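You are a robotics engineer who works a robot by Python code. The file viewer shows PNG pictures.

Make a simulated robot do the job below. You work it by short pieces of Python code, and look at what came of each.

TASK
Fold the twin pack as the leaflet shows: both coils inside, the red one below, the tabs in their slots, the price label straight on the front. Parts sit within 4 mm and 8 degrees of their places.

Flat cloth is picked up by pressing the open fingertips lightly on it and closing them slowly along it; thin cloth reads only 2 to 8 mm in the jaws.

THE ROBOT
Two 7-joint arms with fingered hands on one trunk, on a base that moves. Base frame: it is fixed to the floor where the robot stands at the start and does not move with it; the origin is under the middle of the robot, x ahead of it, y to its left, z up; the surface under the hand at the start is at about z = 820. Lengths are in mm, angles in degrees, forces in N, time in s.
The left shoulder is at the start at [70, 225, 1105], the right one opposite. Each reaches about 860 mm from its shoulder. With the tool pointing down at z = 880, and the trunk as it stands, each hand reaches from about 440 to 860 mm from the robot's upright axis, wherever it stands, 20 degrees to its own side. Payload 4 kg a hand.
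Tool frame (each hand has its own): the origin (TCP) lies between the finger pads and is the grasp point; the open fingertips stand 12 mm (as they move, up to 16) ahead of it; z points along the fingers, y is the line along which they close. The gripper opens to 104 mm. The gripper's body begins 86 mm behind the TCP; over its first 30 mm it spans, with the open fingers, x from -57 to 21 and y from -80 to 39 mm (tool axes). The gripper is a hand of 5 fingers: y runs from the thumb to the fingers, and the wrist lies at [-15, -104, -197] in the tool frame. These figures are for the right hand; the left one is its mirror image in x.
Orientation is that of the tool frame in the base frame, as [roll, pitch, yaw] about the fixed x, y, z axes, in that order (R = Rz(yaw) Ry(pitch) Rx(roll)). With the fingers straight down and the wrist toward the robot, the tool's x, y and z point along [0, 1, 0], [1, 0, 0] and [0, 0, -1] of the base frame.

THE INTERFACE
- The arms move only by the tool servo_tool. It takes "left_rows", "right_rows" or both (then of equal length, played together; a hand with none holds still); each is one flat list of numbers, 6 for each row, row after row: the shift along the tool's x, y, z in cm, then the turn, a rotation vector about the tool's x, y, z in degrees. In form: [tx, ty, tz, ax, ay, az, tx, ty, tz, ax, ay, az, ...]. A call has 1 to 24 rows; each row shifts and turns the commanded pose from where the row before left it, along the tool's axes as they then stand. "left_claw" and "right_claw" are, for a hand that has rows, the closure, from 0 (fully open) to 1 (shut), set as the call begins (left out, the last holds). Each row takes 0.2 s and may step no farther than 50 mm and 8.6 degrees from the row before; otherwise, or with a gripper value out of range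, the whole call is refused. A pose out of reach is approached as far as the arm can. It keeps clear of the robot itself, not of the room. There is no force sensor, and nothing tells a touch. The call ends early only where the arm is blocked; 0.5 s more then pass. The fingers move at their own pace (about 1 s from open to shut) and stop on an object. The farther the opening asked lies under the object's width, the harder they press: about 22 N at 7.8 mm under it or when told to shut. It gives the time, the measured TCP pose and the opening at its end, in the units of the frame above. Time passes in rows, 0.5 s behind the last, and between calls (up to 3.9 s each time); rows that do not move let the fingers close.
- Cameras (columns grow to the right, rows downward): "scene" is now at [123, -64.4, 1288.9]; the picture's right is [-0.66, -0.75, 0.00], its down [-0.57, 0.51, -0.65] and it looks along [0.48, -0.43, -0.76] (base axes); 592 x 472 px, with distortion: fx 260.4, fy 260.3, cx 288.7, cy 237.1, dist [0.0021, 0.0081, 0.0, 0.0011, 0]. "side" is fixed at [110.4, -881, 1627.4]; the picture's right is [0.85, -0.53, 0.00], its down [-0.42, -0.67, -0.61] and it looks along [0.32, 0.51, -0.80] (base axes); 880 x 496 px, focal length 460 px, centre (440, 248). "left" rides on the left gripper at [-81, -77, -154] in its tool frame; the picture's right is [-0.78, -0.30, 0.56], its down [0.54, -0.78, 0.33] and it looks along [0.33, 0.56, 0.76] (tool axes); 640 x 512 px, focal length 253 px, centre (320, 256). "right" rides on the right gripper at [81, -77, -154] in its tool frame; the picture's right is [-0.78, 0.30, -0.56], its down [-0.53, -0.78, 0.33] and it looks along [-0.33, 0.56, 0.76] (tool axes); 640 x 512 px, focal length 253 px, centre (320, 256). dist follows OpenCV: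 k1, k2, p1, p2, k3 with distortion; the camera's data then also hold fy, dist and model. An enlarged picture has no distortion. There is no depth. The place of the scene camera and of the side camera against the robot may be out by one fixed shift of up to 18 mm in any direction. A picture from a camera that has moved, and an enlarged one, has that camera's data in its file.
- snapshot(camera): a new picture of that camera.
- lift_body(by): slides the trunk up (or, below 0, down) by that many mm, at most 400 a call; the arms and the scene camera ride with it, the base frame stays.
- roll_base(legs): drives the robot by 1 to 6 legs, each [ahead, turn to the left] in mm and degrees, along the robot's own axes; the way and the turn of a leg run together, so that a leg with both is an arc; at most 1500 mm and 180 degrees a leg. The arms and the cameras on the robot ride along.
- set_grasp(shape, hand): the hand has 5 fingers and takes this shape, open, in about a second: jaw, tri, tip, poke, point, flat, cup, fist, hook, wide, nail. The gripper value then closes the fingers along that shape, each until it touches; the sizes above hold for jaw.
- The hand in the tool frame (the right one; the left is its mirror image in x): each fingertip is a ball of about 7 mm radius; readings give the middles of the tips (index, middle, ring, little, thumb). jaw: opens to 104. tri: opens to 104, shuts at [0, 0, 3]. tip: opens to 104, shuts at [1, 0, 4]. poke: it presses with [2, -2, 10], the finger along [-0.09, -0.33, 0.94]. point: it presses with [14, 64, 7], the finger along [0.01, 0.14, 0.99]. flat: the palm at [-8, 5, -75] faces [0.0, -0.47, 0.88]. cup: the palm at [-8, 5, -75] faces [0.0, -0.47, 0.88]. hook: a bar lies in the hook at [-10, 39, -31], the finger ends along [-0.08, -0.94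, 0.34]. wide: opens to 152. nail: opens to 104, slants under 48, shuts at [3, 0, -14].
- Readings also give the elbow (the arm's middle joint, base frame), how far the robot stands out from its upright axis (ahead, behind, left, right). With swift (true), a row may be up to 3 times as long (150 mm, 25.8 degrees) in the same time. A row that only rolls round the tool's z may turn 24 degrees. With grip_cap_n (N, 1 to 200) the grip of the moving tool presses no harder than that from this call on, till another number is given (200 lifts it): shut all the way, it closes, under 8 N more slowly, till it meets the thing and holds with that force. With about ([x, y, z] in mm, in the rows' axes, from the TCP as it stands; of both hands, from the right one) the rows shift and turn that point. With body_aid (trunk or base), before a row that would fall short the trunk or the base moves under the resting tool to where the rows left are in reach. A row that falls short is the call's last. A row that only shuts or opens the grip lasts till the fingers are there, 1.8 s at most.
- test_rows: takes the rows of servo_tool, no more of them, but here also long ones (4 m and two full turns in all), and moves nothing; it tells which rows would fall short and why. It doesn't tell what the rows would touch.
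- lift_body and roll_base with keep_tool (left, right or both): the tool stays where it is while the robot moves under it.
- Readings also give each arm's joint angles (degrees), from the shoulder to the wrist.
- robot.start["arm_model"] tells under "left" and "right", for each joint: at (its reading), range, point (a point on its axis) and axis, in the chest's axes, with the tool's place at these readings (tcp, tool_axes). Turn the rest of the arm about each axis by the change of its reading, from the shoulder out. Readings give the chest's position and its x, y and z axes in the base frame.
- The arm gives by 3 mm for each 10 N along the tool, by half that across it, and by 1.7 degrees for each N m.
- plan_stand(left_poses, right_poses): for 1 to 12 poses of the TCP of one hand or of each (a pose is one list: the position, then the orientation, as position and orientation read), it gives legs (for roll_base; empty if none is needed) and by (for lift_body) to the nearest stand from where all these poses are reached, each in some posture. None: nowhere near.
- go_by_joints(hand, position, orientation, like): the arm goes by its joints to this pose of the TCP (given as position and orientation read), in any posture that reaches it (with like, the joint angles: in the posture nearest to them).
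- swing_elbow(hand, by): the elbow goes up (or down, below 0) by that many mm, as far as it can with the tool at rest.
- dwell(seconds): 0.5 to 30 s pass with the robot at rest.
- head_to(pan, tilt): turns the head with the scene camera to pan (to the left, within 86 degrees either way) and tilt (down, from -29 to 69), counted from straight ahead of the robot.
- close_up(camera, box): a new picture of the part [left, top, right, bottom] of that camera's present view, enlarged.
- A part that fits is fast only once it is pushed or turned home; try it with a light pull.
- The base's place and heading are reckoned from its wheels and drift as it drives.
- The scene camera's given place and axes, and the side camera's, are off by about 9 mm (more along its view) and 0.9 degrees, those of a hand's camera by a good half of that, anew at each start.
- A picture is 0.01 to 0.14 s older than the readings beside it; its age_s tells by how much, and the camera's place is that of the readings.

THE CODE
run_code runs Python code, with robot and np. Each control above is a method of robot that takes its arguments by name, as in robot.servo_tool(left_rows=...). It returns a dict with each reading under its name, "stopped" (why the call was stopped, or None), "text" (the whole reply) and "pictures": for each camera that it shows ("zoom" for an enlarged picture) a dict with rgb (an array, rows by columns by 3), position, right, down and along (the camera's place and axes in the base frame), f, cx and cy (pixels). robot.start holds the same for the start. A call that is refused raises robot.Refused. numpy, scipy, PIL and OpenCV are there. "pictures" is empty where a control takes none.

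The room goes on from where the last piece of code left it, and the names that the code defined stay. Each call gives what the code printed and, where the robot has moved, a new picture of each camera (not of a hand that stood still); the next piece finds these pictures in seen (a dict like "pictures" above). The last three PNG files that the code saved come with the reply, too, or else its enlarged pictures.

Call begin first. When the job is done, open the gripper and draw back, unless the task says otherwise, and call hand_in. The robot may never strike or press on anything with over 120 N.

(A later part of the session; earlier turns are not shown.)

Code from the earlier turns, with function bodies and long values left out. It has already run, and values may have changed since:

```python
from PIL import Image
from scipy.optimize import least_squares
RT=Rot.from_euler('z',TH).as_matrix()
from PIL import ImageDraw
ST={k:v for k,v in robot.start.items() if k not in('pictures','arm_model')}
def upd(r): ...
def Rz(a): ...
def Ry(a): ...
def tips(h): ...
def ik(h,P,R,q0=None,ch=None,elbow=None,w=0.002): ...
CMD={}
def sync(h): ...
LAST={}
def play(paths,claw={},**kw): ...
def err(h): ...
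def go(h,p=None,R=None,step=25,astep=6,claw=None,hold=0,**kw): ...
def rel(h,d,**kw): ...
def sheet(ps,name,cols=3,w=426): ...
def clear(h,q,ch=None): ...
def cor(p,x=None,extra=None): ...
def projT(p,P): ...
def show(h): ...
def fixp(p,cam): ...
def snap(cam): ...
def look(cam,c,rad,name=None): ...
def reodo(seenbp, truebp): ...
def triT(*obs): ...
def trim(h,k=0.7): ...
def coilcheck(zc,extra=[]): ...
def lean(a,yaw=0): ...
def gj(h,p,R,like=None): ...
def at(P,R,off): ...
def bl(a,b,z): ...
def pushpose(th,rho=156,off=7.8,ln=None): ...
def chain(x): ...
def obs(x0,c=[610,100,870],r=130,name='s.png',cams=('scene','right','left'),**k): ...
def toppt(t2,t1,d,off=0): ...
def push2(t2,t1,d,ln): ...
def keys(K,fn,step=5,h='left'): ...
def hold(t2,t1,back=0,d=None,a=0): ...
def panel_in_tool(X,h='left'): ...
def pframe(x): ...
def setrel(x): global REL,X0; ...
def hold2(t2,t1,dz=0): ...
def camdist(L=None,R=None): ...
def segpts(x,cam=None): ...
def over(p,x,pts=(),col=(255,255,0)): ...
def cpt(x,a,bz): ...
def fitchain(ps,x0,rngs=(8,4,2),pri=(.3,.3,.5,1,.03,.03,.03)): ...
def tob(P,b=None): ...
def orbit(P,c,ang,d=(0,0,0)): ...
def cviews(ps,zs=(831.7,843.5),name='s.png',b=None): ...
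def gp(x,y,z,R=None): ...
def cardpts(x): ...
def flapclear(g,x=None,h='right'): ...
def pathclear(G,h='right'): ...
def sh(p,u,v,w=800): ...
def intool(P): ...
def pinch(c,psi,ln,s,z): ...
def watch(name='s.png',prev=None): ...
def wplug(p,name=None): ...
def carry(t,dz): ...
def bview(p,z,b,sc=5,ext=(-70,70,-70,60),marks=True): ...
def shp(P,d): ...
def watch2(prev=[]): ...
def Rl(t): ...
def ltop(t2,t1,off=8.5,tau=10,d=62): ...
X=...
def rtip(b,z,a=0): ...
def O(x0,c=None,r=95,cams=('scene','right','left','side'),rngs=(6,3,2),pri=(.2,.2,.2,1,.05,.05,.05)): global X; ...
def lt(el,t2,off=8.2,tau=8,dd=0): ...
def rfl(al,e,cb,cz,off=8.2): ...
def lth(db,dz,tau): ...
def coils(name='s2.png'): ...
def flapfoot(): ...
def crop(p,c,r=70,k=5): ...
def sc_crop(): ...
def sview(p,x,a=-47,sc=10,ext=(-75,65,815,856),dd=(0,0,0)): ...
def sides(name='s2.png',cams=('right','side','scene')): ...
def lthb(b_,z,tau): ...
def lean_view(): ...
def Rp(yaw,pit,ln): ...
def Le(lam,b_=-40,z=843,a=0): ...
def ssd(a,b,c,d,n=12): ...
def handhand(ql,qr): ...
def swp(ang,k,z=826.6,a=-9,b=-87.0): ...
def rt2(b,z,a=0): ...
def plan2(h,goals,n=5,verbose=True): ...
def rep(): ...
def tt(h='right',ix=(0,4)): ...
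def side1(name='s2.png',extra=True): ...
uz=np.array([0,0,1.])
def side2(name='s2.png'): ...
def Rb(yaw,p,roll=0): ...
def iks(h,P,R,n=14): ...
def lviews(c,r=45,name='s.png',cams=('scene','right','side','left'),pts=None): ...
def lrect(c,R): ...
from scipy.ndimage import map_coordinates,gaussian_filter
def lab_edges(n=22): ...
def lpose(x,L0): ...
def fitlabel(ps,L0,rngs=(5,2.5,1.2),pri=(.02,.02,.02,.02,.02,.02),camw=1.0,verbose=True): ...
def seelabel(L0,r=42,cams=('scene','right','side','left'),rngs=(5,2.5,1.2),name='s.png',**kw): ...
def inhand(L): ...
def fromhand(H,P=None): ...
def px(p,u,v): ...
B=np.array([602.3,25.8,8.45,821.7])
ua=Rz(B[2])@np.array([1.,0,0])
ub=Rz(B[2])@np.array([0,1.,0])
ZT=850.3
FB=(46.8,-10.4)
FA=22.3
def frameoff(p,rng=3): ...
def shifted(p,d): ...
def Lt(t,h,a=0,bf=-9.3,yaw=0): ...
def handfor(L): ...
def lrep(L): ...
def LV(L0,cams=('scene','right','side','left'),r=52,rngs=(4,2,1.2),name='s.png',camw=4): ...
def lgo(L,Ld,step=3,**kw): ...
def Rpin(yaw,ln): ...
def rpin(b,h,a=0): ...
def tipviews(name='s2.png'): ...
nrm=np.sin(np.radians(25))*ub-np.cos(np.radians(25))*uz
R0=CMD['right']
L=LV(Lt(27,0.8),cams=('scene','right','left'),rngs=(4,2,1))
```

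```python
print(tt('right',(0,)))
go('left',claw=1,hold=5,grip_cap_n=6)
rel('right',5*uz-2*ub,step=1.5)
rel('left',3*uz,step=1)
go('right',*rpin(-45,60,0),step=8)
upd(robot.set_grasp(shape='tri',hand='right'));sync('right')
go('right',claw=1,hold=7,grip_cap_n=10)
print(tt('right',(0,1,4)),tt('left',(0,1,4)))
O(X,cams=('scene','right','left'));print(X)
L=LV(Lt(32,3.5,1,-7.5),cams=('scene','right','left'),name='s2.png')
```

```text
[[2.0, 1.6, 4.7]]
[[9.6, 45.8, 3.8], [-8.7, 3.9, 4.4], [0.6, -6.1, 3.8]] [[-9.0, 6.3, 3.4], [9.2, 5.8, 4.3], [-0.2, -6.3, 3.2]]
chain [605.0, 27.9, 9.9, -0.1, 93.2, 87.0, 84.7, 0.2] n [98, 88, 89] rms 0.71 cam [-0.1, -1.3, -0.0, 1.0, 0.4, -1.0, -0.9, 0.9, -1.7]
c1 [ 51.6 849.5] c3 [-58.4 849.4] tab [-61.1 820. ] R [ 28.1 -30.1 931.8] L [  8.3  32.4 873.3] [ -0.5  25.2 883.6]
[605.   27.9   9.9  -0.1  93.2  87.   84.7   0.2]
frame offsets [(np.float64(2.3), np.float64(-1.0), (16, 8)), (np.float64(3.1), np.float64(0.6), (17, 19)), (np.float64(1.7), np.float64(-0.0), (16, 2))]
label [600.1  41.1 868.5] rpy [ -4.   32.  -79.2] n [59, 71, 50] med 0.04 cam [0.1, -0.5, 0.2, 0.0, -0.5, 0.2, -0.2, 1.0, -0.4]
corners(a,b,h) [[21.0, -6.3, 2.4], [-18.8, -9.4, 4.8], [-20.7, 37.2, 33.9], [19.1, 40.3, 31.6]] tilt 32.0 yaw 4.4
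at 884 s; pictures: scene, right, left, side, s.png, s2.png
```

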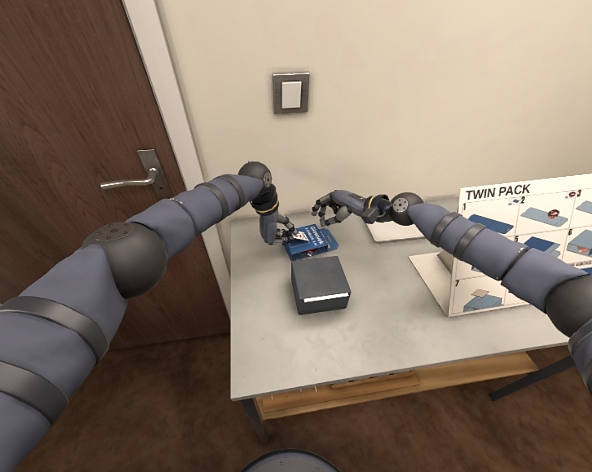

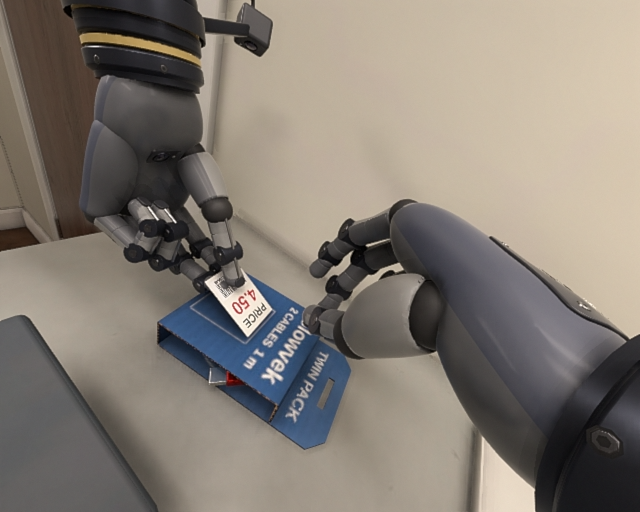

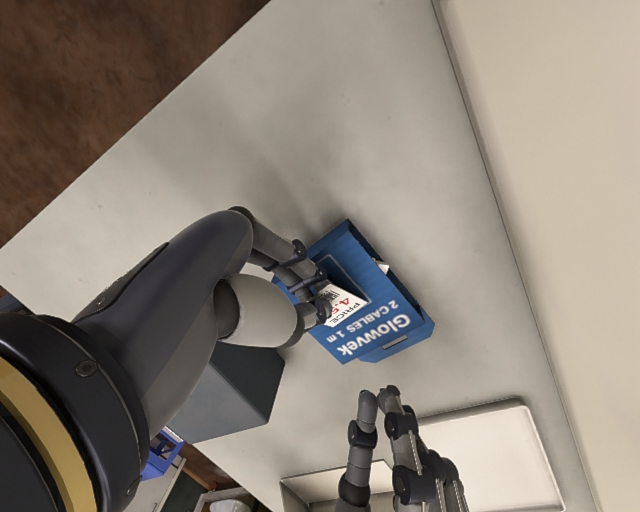

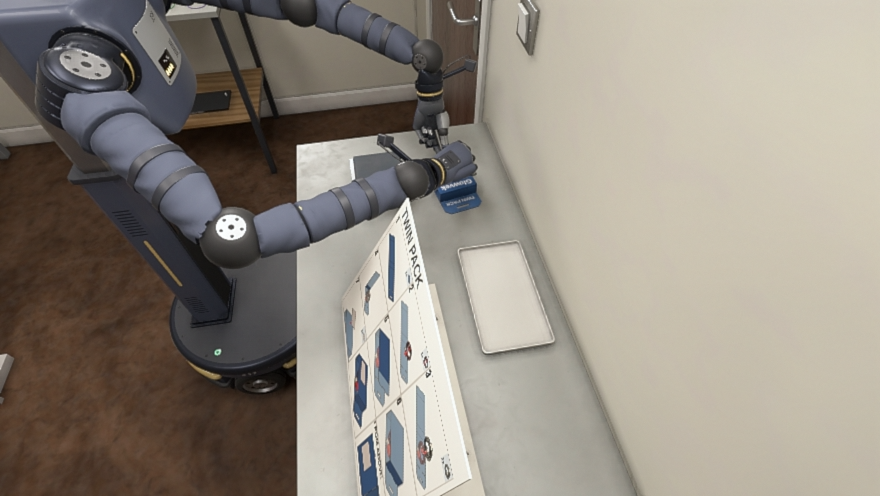

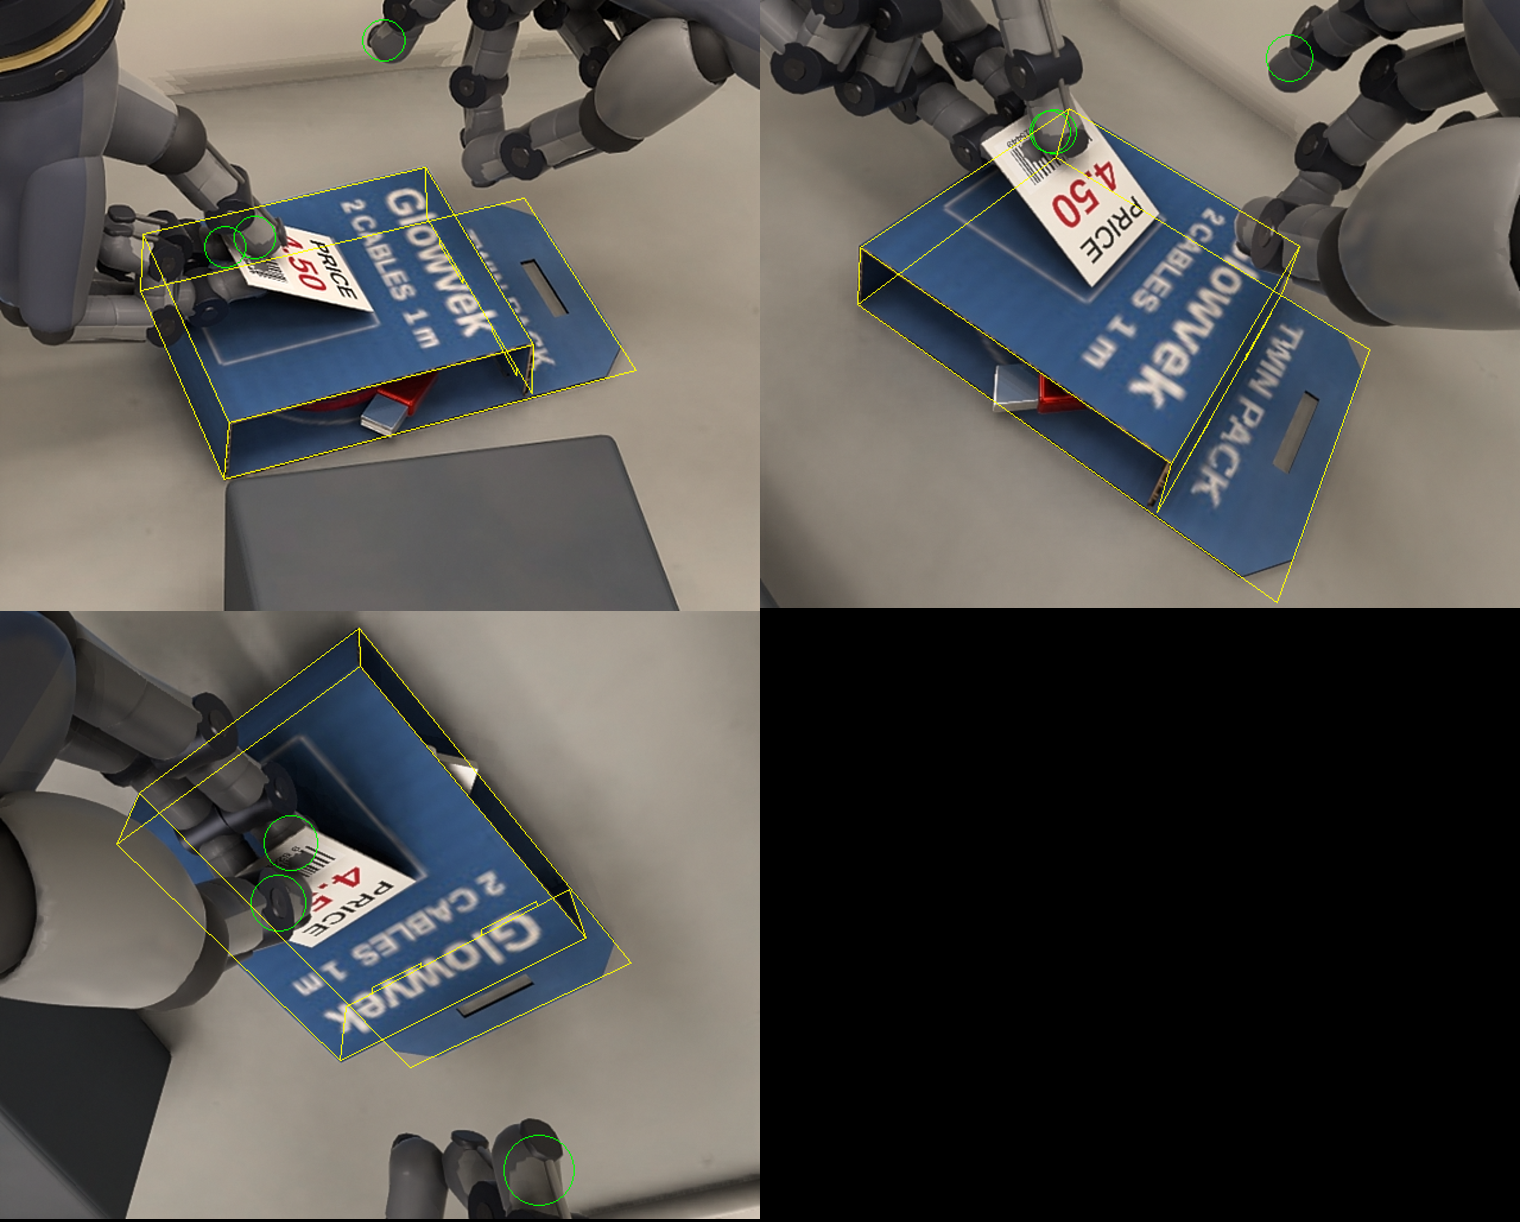

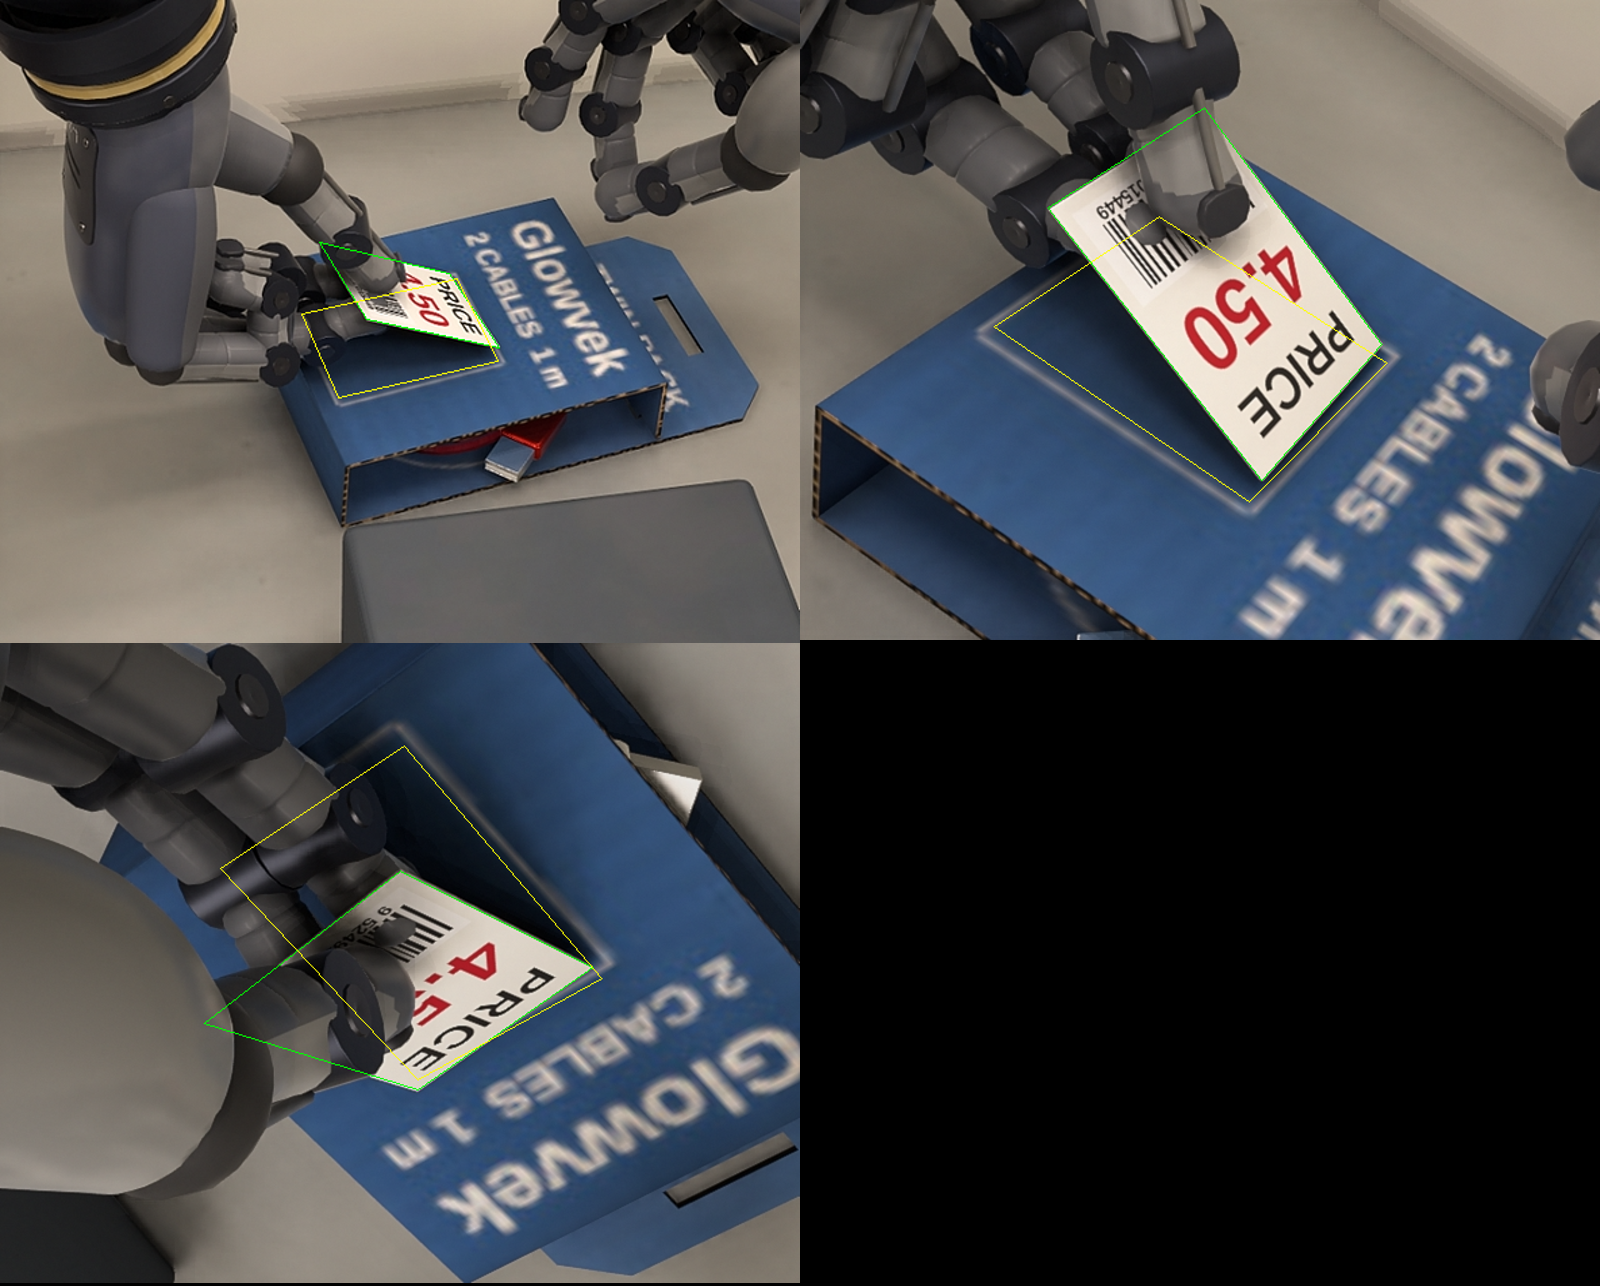

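```python
go('right',claw=0.4,hold=4)
go('right',claw=1,hold=7,grip_cap_n=10)
print(tt('right',(0,1,4)))
def framefit(p,rng=3):
    q=cor(p);im=gaussian_filter(p['rgb'][...,0].astype(float),1.0);s=np.arange(-rng-2,rng+2.01,.1);A=[];y=[]
    L_=[(np.array([a,b]),np.array([0,1.])) for b in FB for a in np.linspace(-19,19,16)]+[(np.array([a,b]),np.array([1.,0])) for a in (FA,-FA) for b in np.linspace(-7,43,20)]
    for P,n in L_:
        ab=P+s[:,None]*n;W=np.c_[ab@Rz(B[2])[:2,:2].T+B[:2],0*s+ZT];uv=projT(q,W)
        if uv.min()<1 or uv[:,0].max()>im.shape[1]-2 or uv[:,1].max()>im.shape[0]-2: continue
        v=map_coordinates(im,uv.T[::-1],order=1);g=v[13:-13]-np.maximum(v[:-26],v[26:]);j=g.argmax()
        col=p['rgb'][int(uv[j,1]),int(uv[j,0])].astype(int);col2=p['rgb'][int(uv[j+26,1]),int(uv[j+26,0])].astype(int)
        if g[j]<16 or max(col[2]-col[0],col2[2]-col2[0])<18: continue
        A.append([n[0],n[1],np.radians(-n[0]*(P[1]-18.2)+n[1]*P[0])]);y.append(s[j+13])
    A,y=np.array(A),np.array(y)
    x=least_squares(lambda x:np.r_[A@x-y,.02*x],np.zeros(3),loss='cauchy',f_scale=.2).x
    return x,len(y)
def refit(cams=('scene','right','left')):
    global B,ua,ub
    r=[framefit(look(k,bl(0,18,855),52)) for k in cams];print([(x.round(1).tolist(),n) for x,n in r])
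    x=np.mean([x for x,n in r],0);c=bl(x[0],18.2+x[1],0);yaw=B[2]+np.median([x[2] for x,n in r])
    c=c-Rz(yaw)@[0,18.2,0];B=np.array([c[0],c[1],yaw,821.7]);ua=Rz(yaw)@[1.,0,0];ub=Rz(yaw)@[0,1.,0];print('B',B.round(2))
B=np.array([604.1,26.8,9.9,821.7]);refit()
L=LV(L,cams=('scene','right','left'))
lgo(L,Lt(32,4,0,-9.8),step=1,hold=1)
L=LV(Lt(32,4,0,-9.8),cams=('scene','right','left'))
```

```text
[[8.7, 2.1, 4.2], [-9.7, 2.1, 3.3], [-0.3, -3.0, 1.3]]
[([0.9, -1.3, 0.1], 28), ([1.6, 0.0, -0.2], 44), ([0.5, 1.6, 0.6], 25)]
B [605.1  27.1  10.  821.7]
frame offsets [(np.float64(-0.3), np.float64(-1.4), (16, 6)), (np.float64(0.6), np.float64(-0.1), (17, 19)), (np.float64(-0.6), np.float64(1.5), (16, 4))]
label [602.4  41.4 869.4] rpy [ -3.9  31.5 -79.2] n [59, 72, 50] med 0.04 cam [-0.0, -0.1, -0.0, -0.2, 0.1, -0.0, 0.2, 0.0, 0.1]
corners(a,b,h) [[20.1, -7.8, 3.5], [-19.8, -9.8, 5.8], [-20.5, 37.1, 34.6], [19.4, 39.0, 32.3]] tilt 31.5 yaw 2.8
frame offsets [(np.float64(-0.4), np.float64(-1.4), (16, 8)), (np.float64(0.6), np.float64(-0.2), (16, 19)), (np.float64(1.1), np.float64(0.0), (16, 1))]
label [602.5  41.1 868.7] rpy [  0.   32.1 -79.8] n [59, 73, 51] med 0.04 cam [0.1, -0.5, 0.2, 0.0, -0.2, 0.1, -0.1, 0.7, -0.3]
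corners(a,b,h) [[19.9, -9.0, 3.8], [-20.1, -9.1, 3.8], [-20.3, 37.5, 33.0], [19.7, 37.6, 33.0]] tilt 32.1 yaw 0.2
at 892 s; pictures: scene, right, left, side, s.png
```

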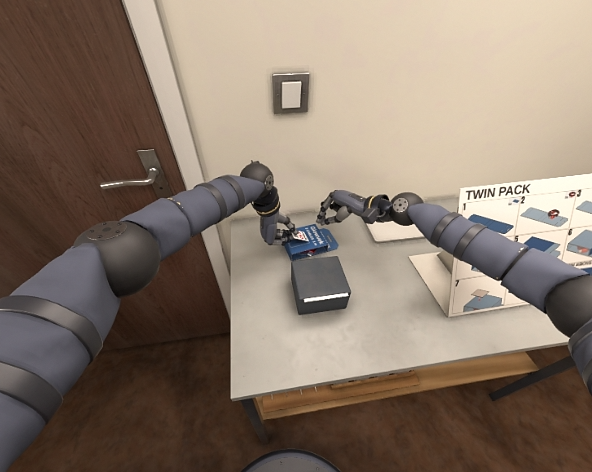

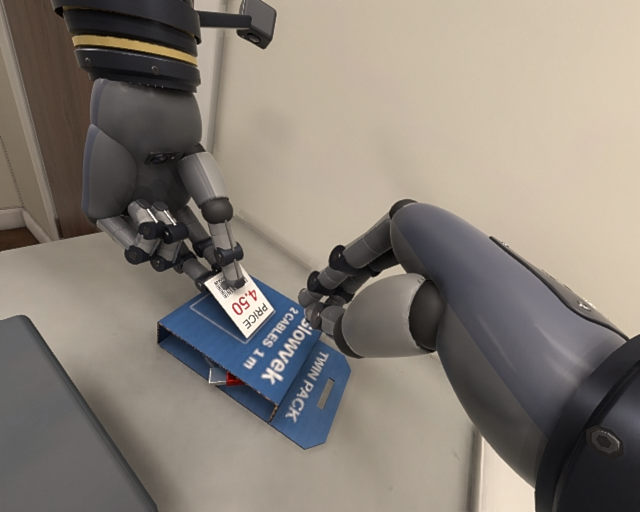

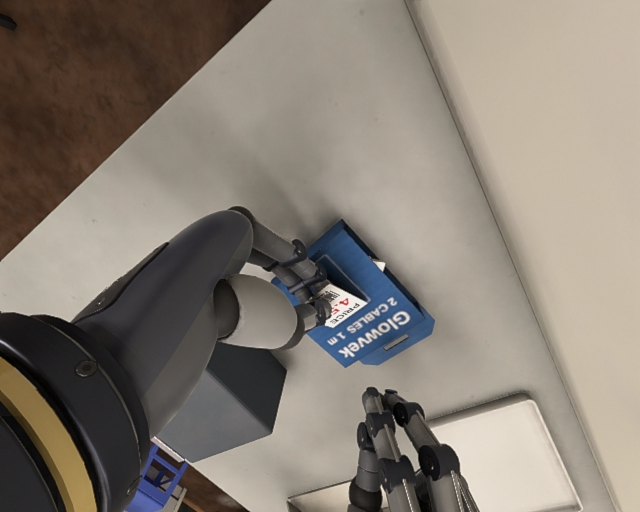

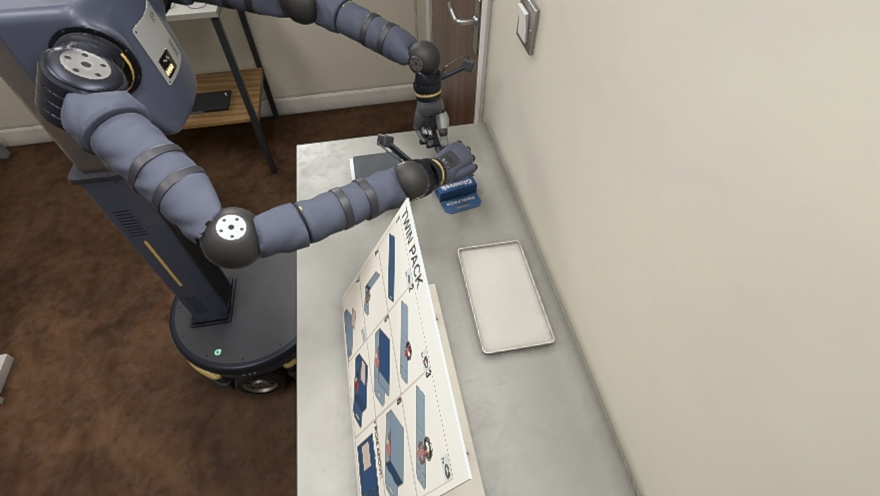

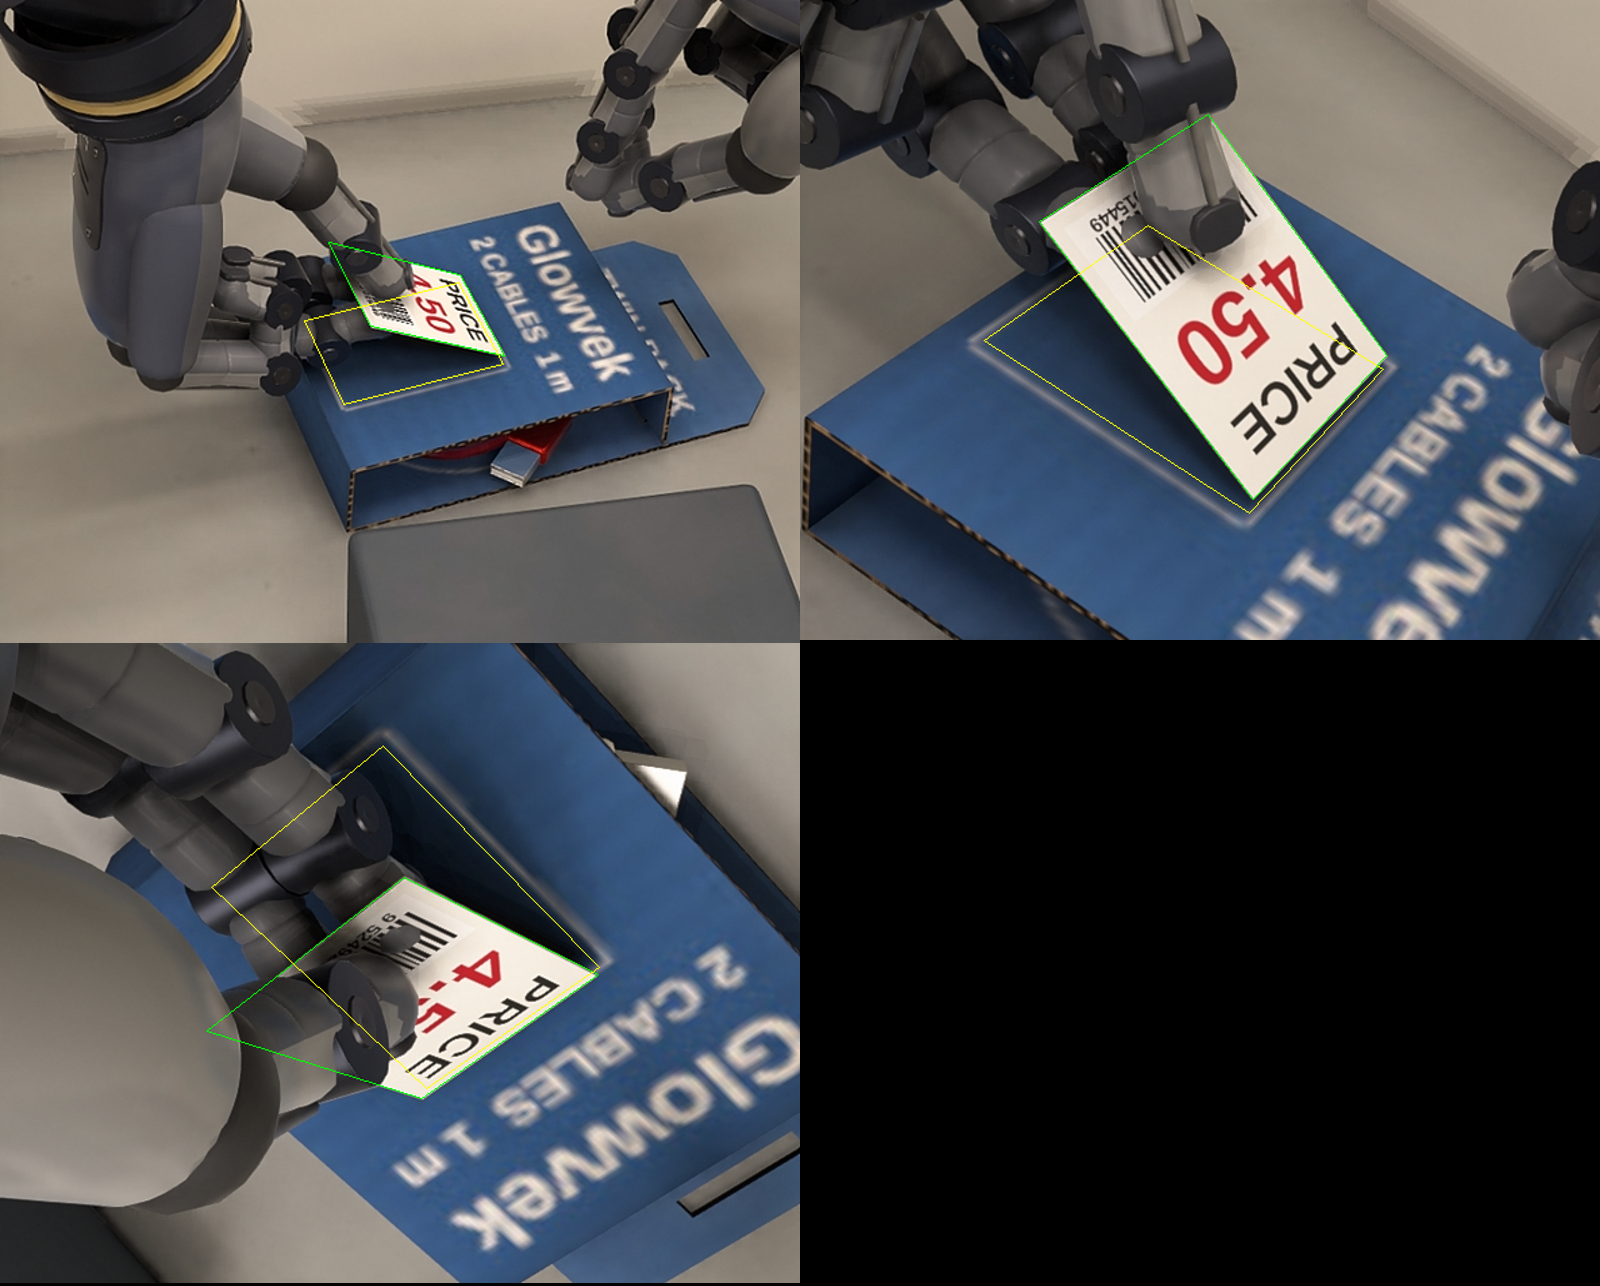

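```python
IX=np.array([8.7,2.1,4.2])
for yaw in (20,30,40):
    for ln in (0,-4,-8):
        R=Rz(yaw)@lean(ln);g=at(bl(0,-5,862),R,IX);q,e,_=ik('right',*g);c=clear('right',q)
        T=g[0]+np.array([[-9.7,2.1,3.3],[-0.3,-3,1.3]])@R.T
        print(yaw,ln,np.round(q),round(e,1),c['leaflet'],c['disp'],handhand(ST['left_joint angles'],q),[(tob(t,B)-[0,-5,862]).round(1).tolist() for t in T])
```

```text
20 0 [ 66.  32. -74.  74.  55. -52.  25.] 0.0 (97, 'fore') (79, 'wrist') (13, 'wrist', 'cam') [[3.2, -18.1, 0.9], [-3.5, -9.7, 2.9]]
20 -4 [ 66.  32. -75.  73.  61. -49.  23.] 0.0 (91, 'fore') (79, 'wrist') (18, 'wrist', 'cam') [[3.2, -18.1, -0.4], [-3.4, -9.9, 2.3]]
20 -8 [ 67.  33. -76.  71.  67. -47.  20.] 0.0 (84, 'fore') (79, 'wrist') (25, 'wrist', 'cam') [[3.2, -18.1, -1.7], [-3.4, -10.1, 1.6]]
30 0 [ 69.  32. -78.  71.  67. -47.   9.] 0.0 (90, 'fore') (84, 'wrist') (29, 'wrist', 'cam') [[6.3, -17.3, 0.9], [-1.7, -10.2, 2.9]]
30 -4 [ 69.  32. -79.  68.  75. -46.   5.] 0.0 (84, 'fore') (85, 'wrist') (34, 'wrist', 'cam') [[6.3, -17.3, -0.4], [-1.7, -10.4, 2.3]]
30 -8 [ 69.  32. -79.  66.  82. -45.   1.] 0.0 (77, 'fore') (86, 'wrist') (40, 'wrist', 'cam') [[6.3, -17.2, -1.7], [-1.6, -10.5, 1.6]]
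40 0 [ 70.  31. -81.  66.  81. -46.  -9.] 0.0 (84, 'fore') (89, 'wrist') (45, 'wrist', 'cam') [[9.2, -15.9, 0.9], [0.1, -10.3, 2.9]]
40 -4 [ 70.  31. -80.  63.  87. -47. -14.] 0.0 (79, 'fore') (91, 'wrist') (49, 'wrist', 'cam') [[9.2, -16.0, -0.4], [0.2, -10.5, 2.3]]
40 -8 [ 70.  30. -78.  59.  93. -48. -18.] 0.0 (74, 'fore') (94, 'wrist') (53, 'wrist', 'cam') [[9.2, -15.9, -1.7], [0.2, -10.6, 1.6]]
at 892 s; pictures: none, as the robot has not moved
```

```python
RP=Rz(36)@lean(0)
def rpin(b,h,a=0): return at(bl(a,b,ZT+h),RP,IX)
G6=[rpin(-35,55),rpin(-9,22)]
plan2('right',G6,n=3)
for g in G6: go('right',*g,step=8,astep=3,hold=1)
print(handhand(ST['left_joint angles'],ST['right_joint angles']),err('right'))
L=LV(L,cams=('scene','right','left'))
lgo(L,Lt(32,-0.1,0,-9.9),step=.7,hold=1)
L=LV(Lt(31.5,0.7,0,-9.6),cams=('scene','right','left'));print((tob(tips('right')[0],B)-[0,0,ZT]).round(1),tt('right',(0,1,4)),err('right')[0]);tipviews()
```

```text
[ 74.  35. -80.  69.  81. -49.  -5.] e 0.0 elb [ 267. -237. 1132.] {'leaflet': (35, 'fore'), 'disp': (104, 'wrist'), 'table': (133, 'palm'), 'wall': (102, 'palm'), 'stand': (207, 'wrist'), 'hh': (68, 'wrist', 'cam')}
[ 72.  33. -82.  69.  77. -46.  -2.] e 0.0 elb [ 272. -223. 1117.] {'leaflet': (78, 'fore'), 'disp': (96, 'wrist'), 'table': (107, 'palm'), 'wall': (103, 'palm'), 'stand': (240, 'upper'), 'hh': (43, 'wrist', 'cam')}
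(43, 'wrist', 'cam') (array([ 0.1, -0.3,  0.8]), array([0.2, 0.3, 0.1]))
frame offsets [(np.float64(-0.2), np.float64(-1.2), (16, 7)), (np.float64(-1.2), np.float64(0.3), (16, 5)), (np.float64(1.0), np.float64(-2.0), (16, 3))]
label [603.5  40.7 868. ] rpy [  0.6  31.9 -78.7] n [43, 49, 20] med 0.03 cam [0.1, -0.2, 0.1, -0.3, 0.0, 0.2, 0.3, 0.2, -0.2]
corners(a,b,h) [[21.3, -9.3, 3.3], [-18.7, -10.0, 3.0], [-19.8, 36.7, 32.0], [20.2, 37.4, 32.4]] tilt 31.9 yaw 1.0
frame offsets [(np.float64(-0.4), np.float64(-1.3), (16, 4)), (np.float64(-1.2), np.float64(0.3), (16, 4)), (np.float64(1.4), np.float64(0.0), (16, 2))]
label [602.3  40.6 865.4] rpy [ -0.3  32.1 -80. ] n [33, 52, 36] med 0.04 cam [0.0, -0.2, 0.0, -0.0, -0.0, -0.0, 0.0, 0.2, 0.0]
corners(a,b,h) [[19.6, -9.5, 0.4], [-20.4, -9.6, 0.5], [-20.4, 37.0, 29.8], [19.6, 37.1, 29.6]] tilt 32.1 yaw 0.1
[ 0.1 -9.4 22.9] [[8.7, 2.1, 4.2], [-9.7, 2.1, 3.3], [-0.3, -3.0, 1.3]] [ 0.2 -0.4  0.9]
at 897 s; pictures: scene, right, left, side, s.png, s2.png
```

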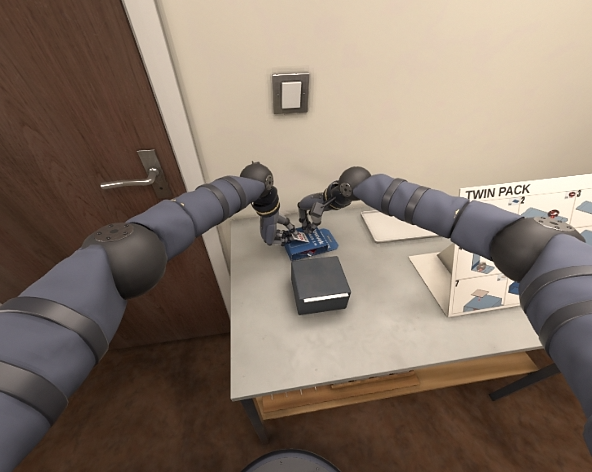

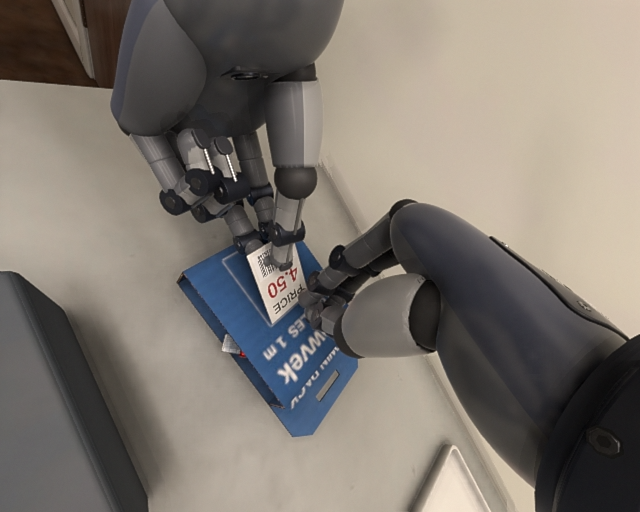

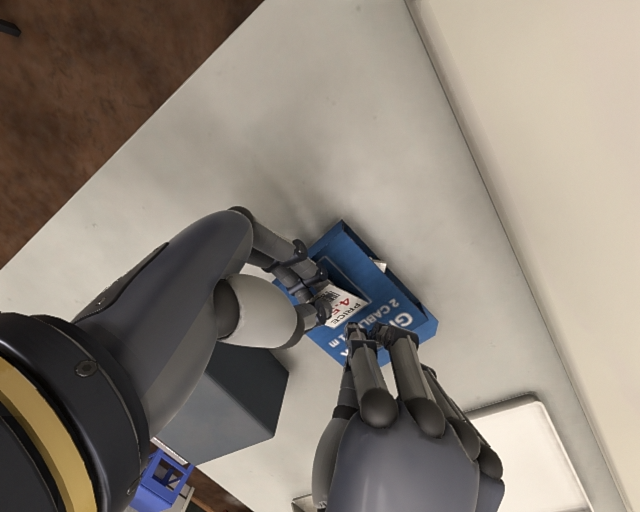

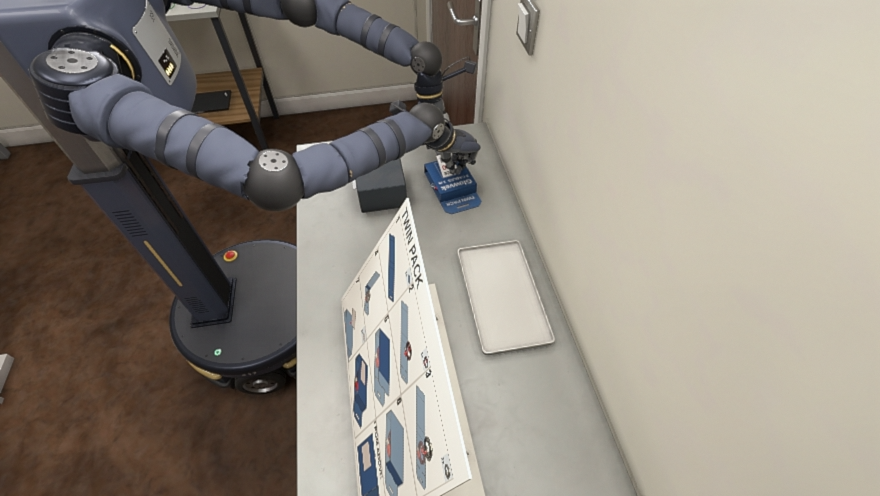

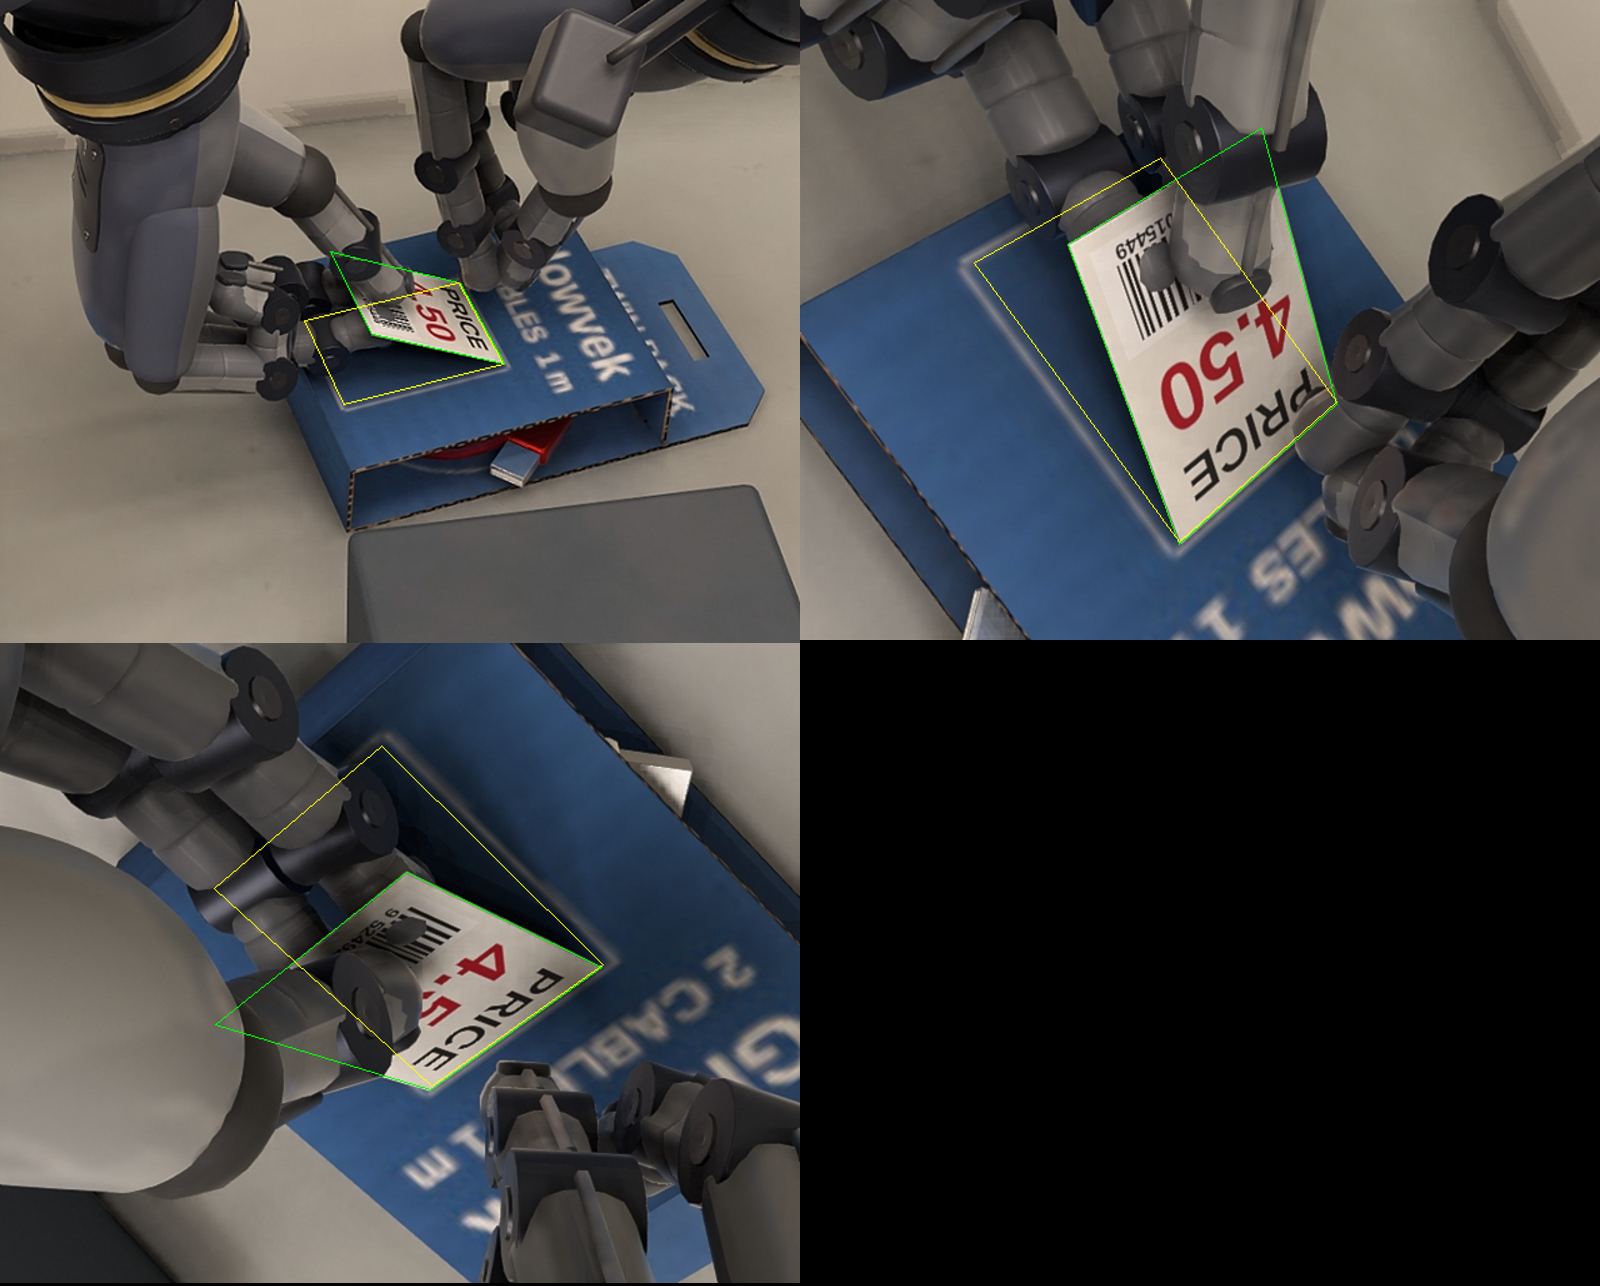

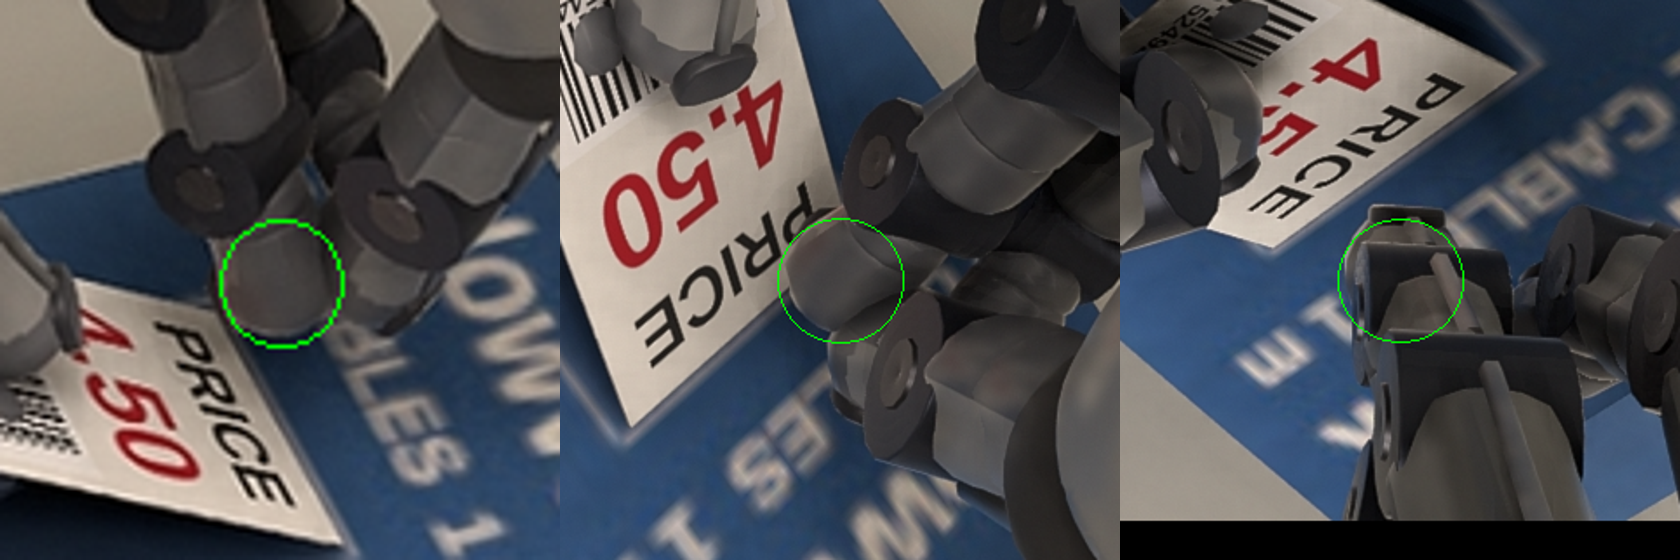

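```python
go('right',*rpin(-4.3,16,-0.3),step=2,hold=1)
e0=err('right')[0][2];print(err('right')[0],(tob(tips('right')[0],B)-[0,0,ZT]).round(1))
for k in range(9):
    rel('right',-0.8*uz,step=.4)
    t=(tob(tips('right')[0],B)-[0,0,ZT]).round(1);print(k,err('right')[0],t,tt('right',(0,)),err('left')[0])
    if err('right')[0][2]-e0>1.1: break
L=LV(L,cams=('scene','right','left'),rngs=(2.5,1.5,1));tipviews()
```

```text
[0.8 0.6 1.3] [ 0.5 -3.8 17.3]
0 [0.8 0.4 2.2] [ 0.5 -4.  17.4] [[8.7, 2.1, 4.2]] [-2.4  0.8  1.2]
1 [1.3 0.1 0.9] [ 1.  -4.4 15.3] [[8.7, 2.1, 4.2]] [-2.4  0.8  1.2]
2 [0.9 1.6 1.4] [ 0.8 -2.8 15. ] [[8.7, 2.1, 4.2]] [-2.5  0.8  1.2]
3 [0.8 1.5 2.2] [ 0.7 -3.  15. ] [[8.7, 2.1, 4.2]] [-2.5  0.8  1.2]
4 [-0.5  0.5  1.8] [-0.7 -3.7 13.8] [[8.7, 2.1, 4.2]] [-2.5  0.9  1.2]
5 [0.6 0.2 2.6] [ 0.1 -3.9 15.3] [[9.0, 2.0, 2.8]] [-2.7  0.9  1.3]
frame offsets [(np.float64(-0.5), np.float64(-1.3), (16, 5)), (np.float64(0.1), np.float64(0.6), (15, 9)), (np.float64(1.4), np.float64(0.0), (15, 2))]
label [601.5  40.8 865.3] rpy [ -0.3  32.5 -82.2] n [38, 37, 24] med 0.03 cam [0.0, -0.2, 0.0, -0.0, 0.0, 0.1, 0.0, 0.2, -0.1]
corners(a,b,h) [[17.9, -9.8, 0.1], [-22.1, -8.3, 0.3], [-20.2, 38.0, 29.9], [19.7, 36.6, 29.7]] tilt 32.5 yaw -2.1
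at 902 s; pictures: scene, right, side, s.png, s2.png
```

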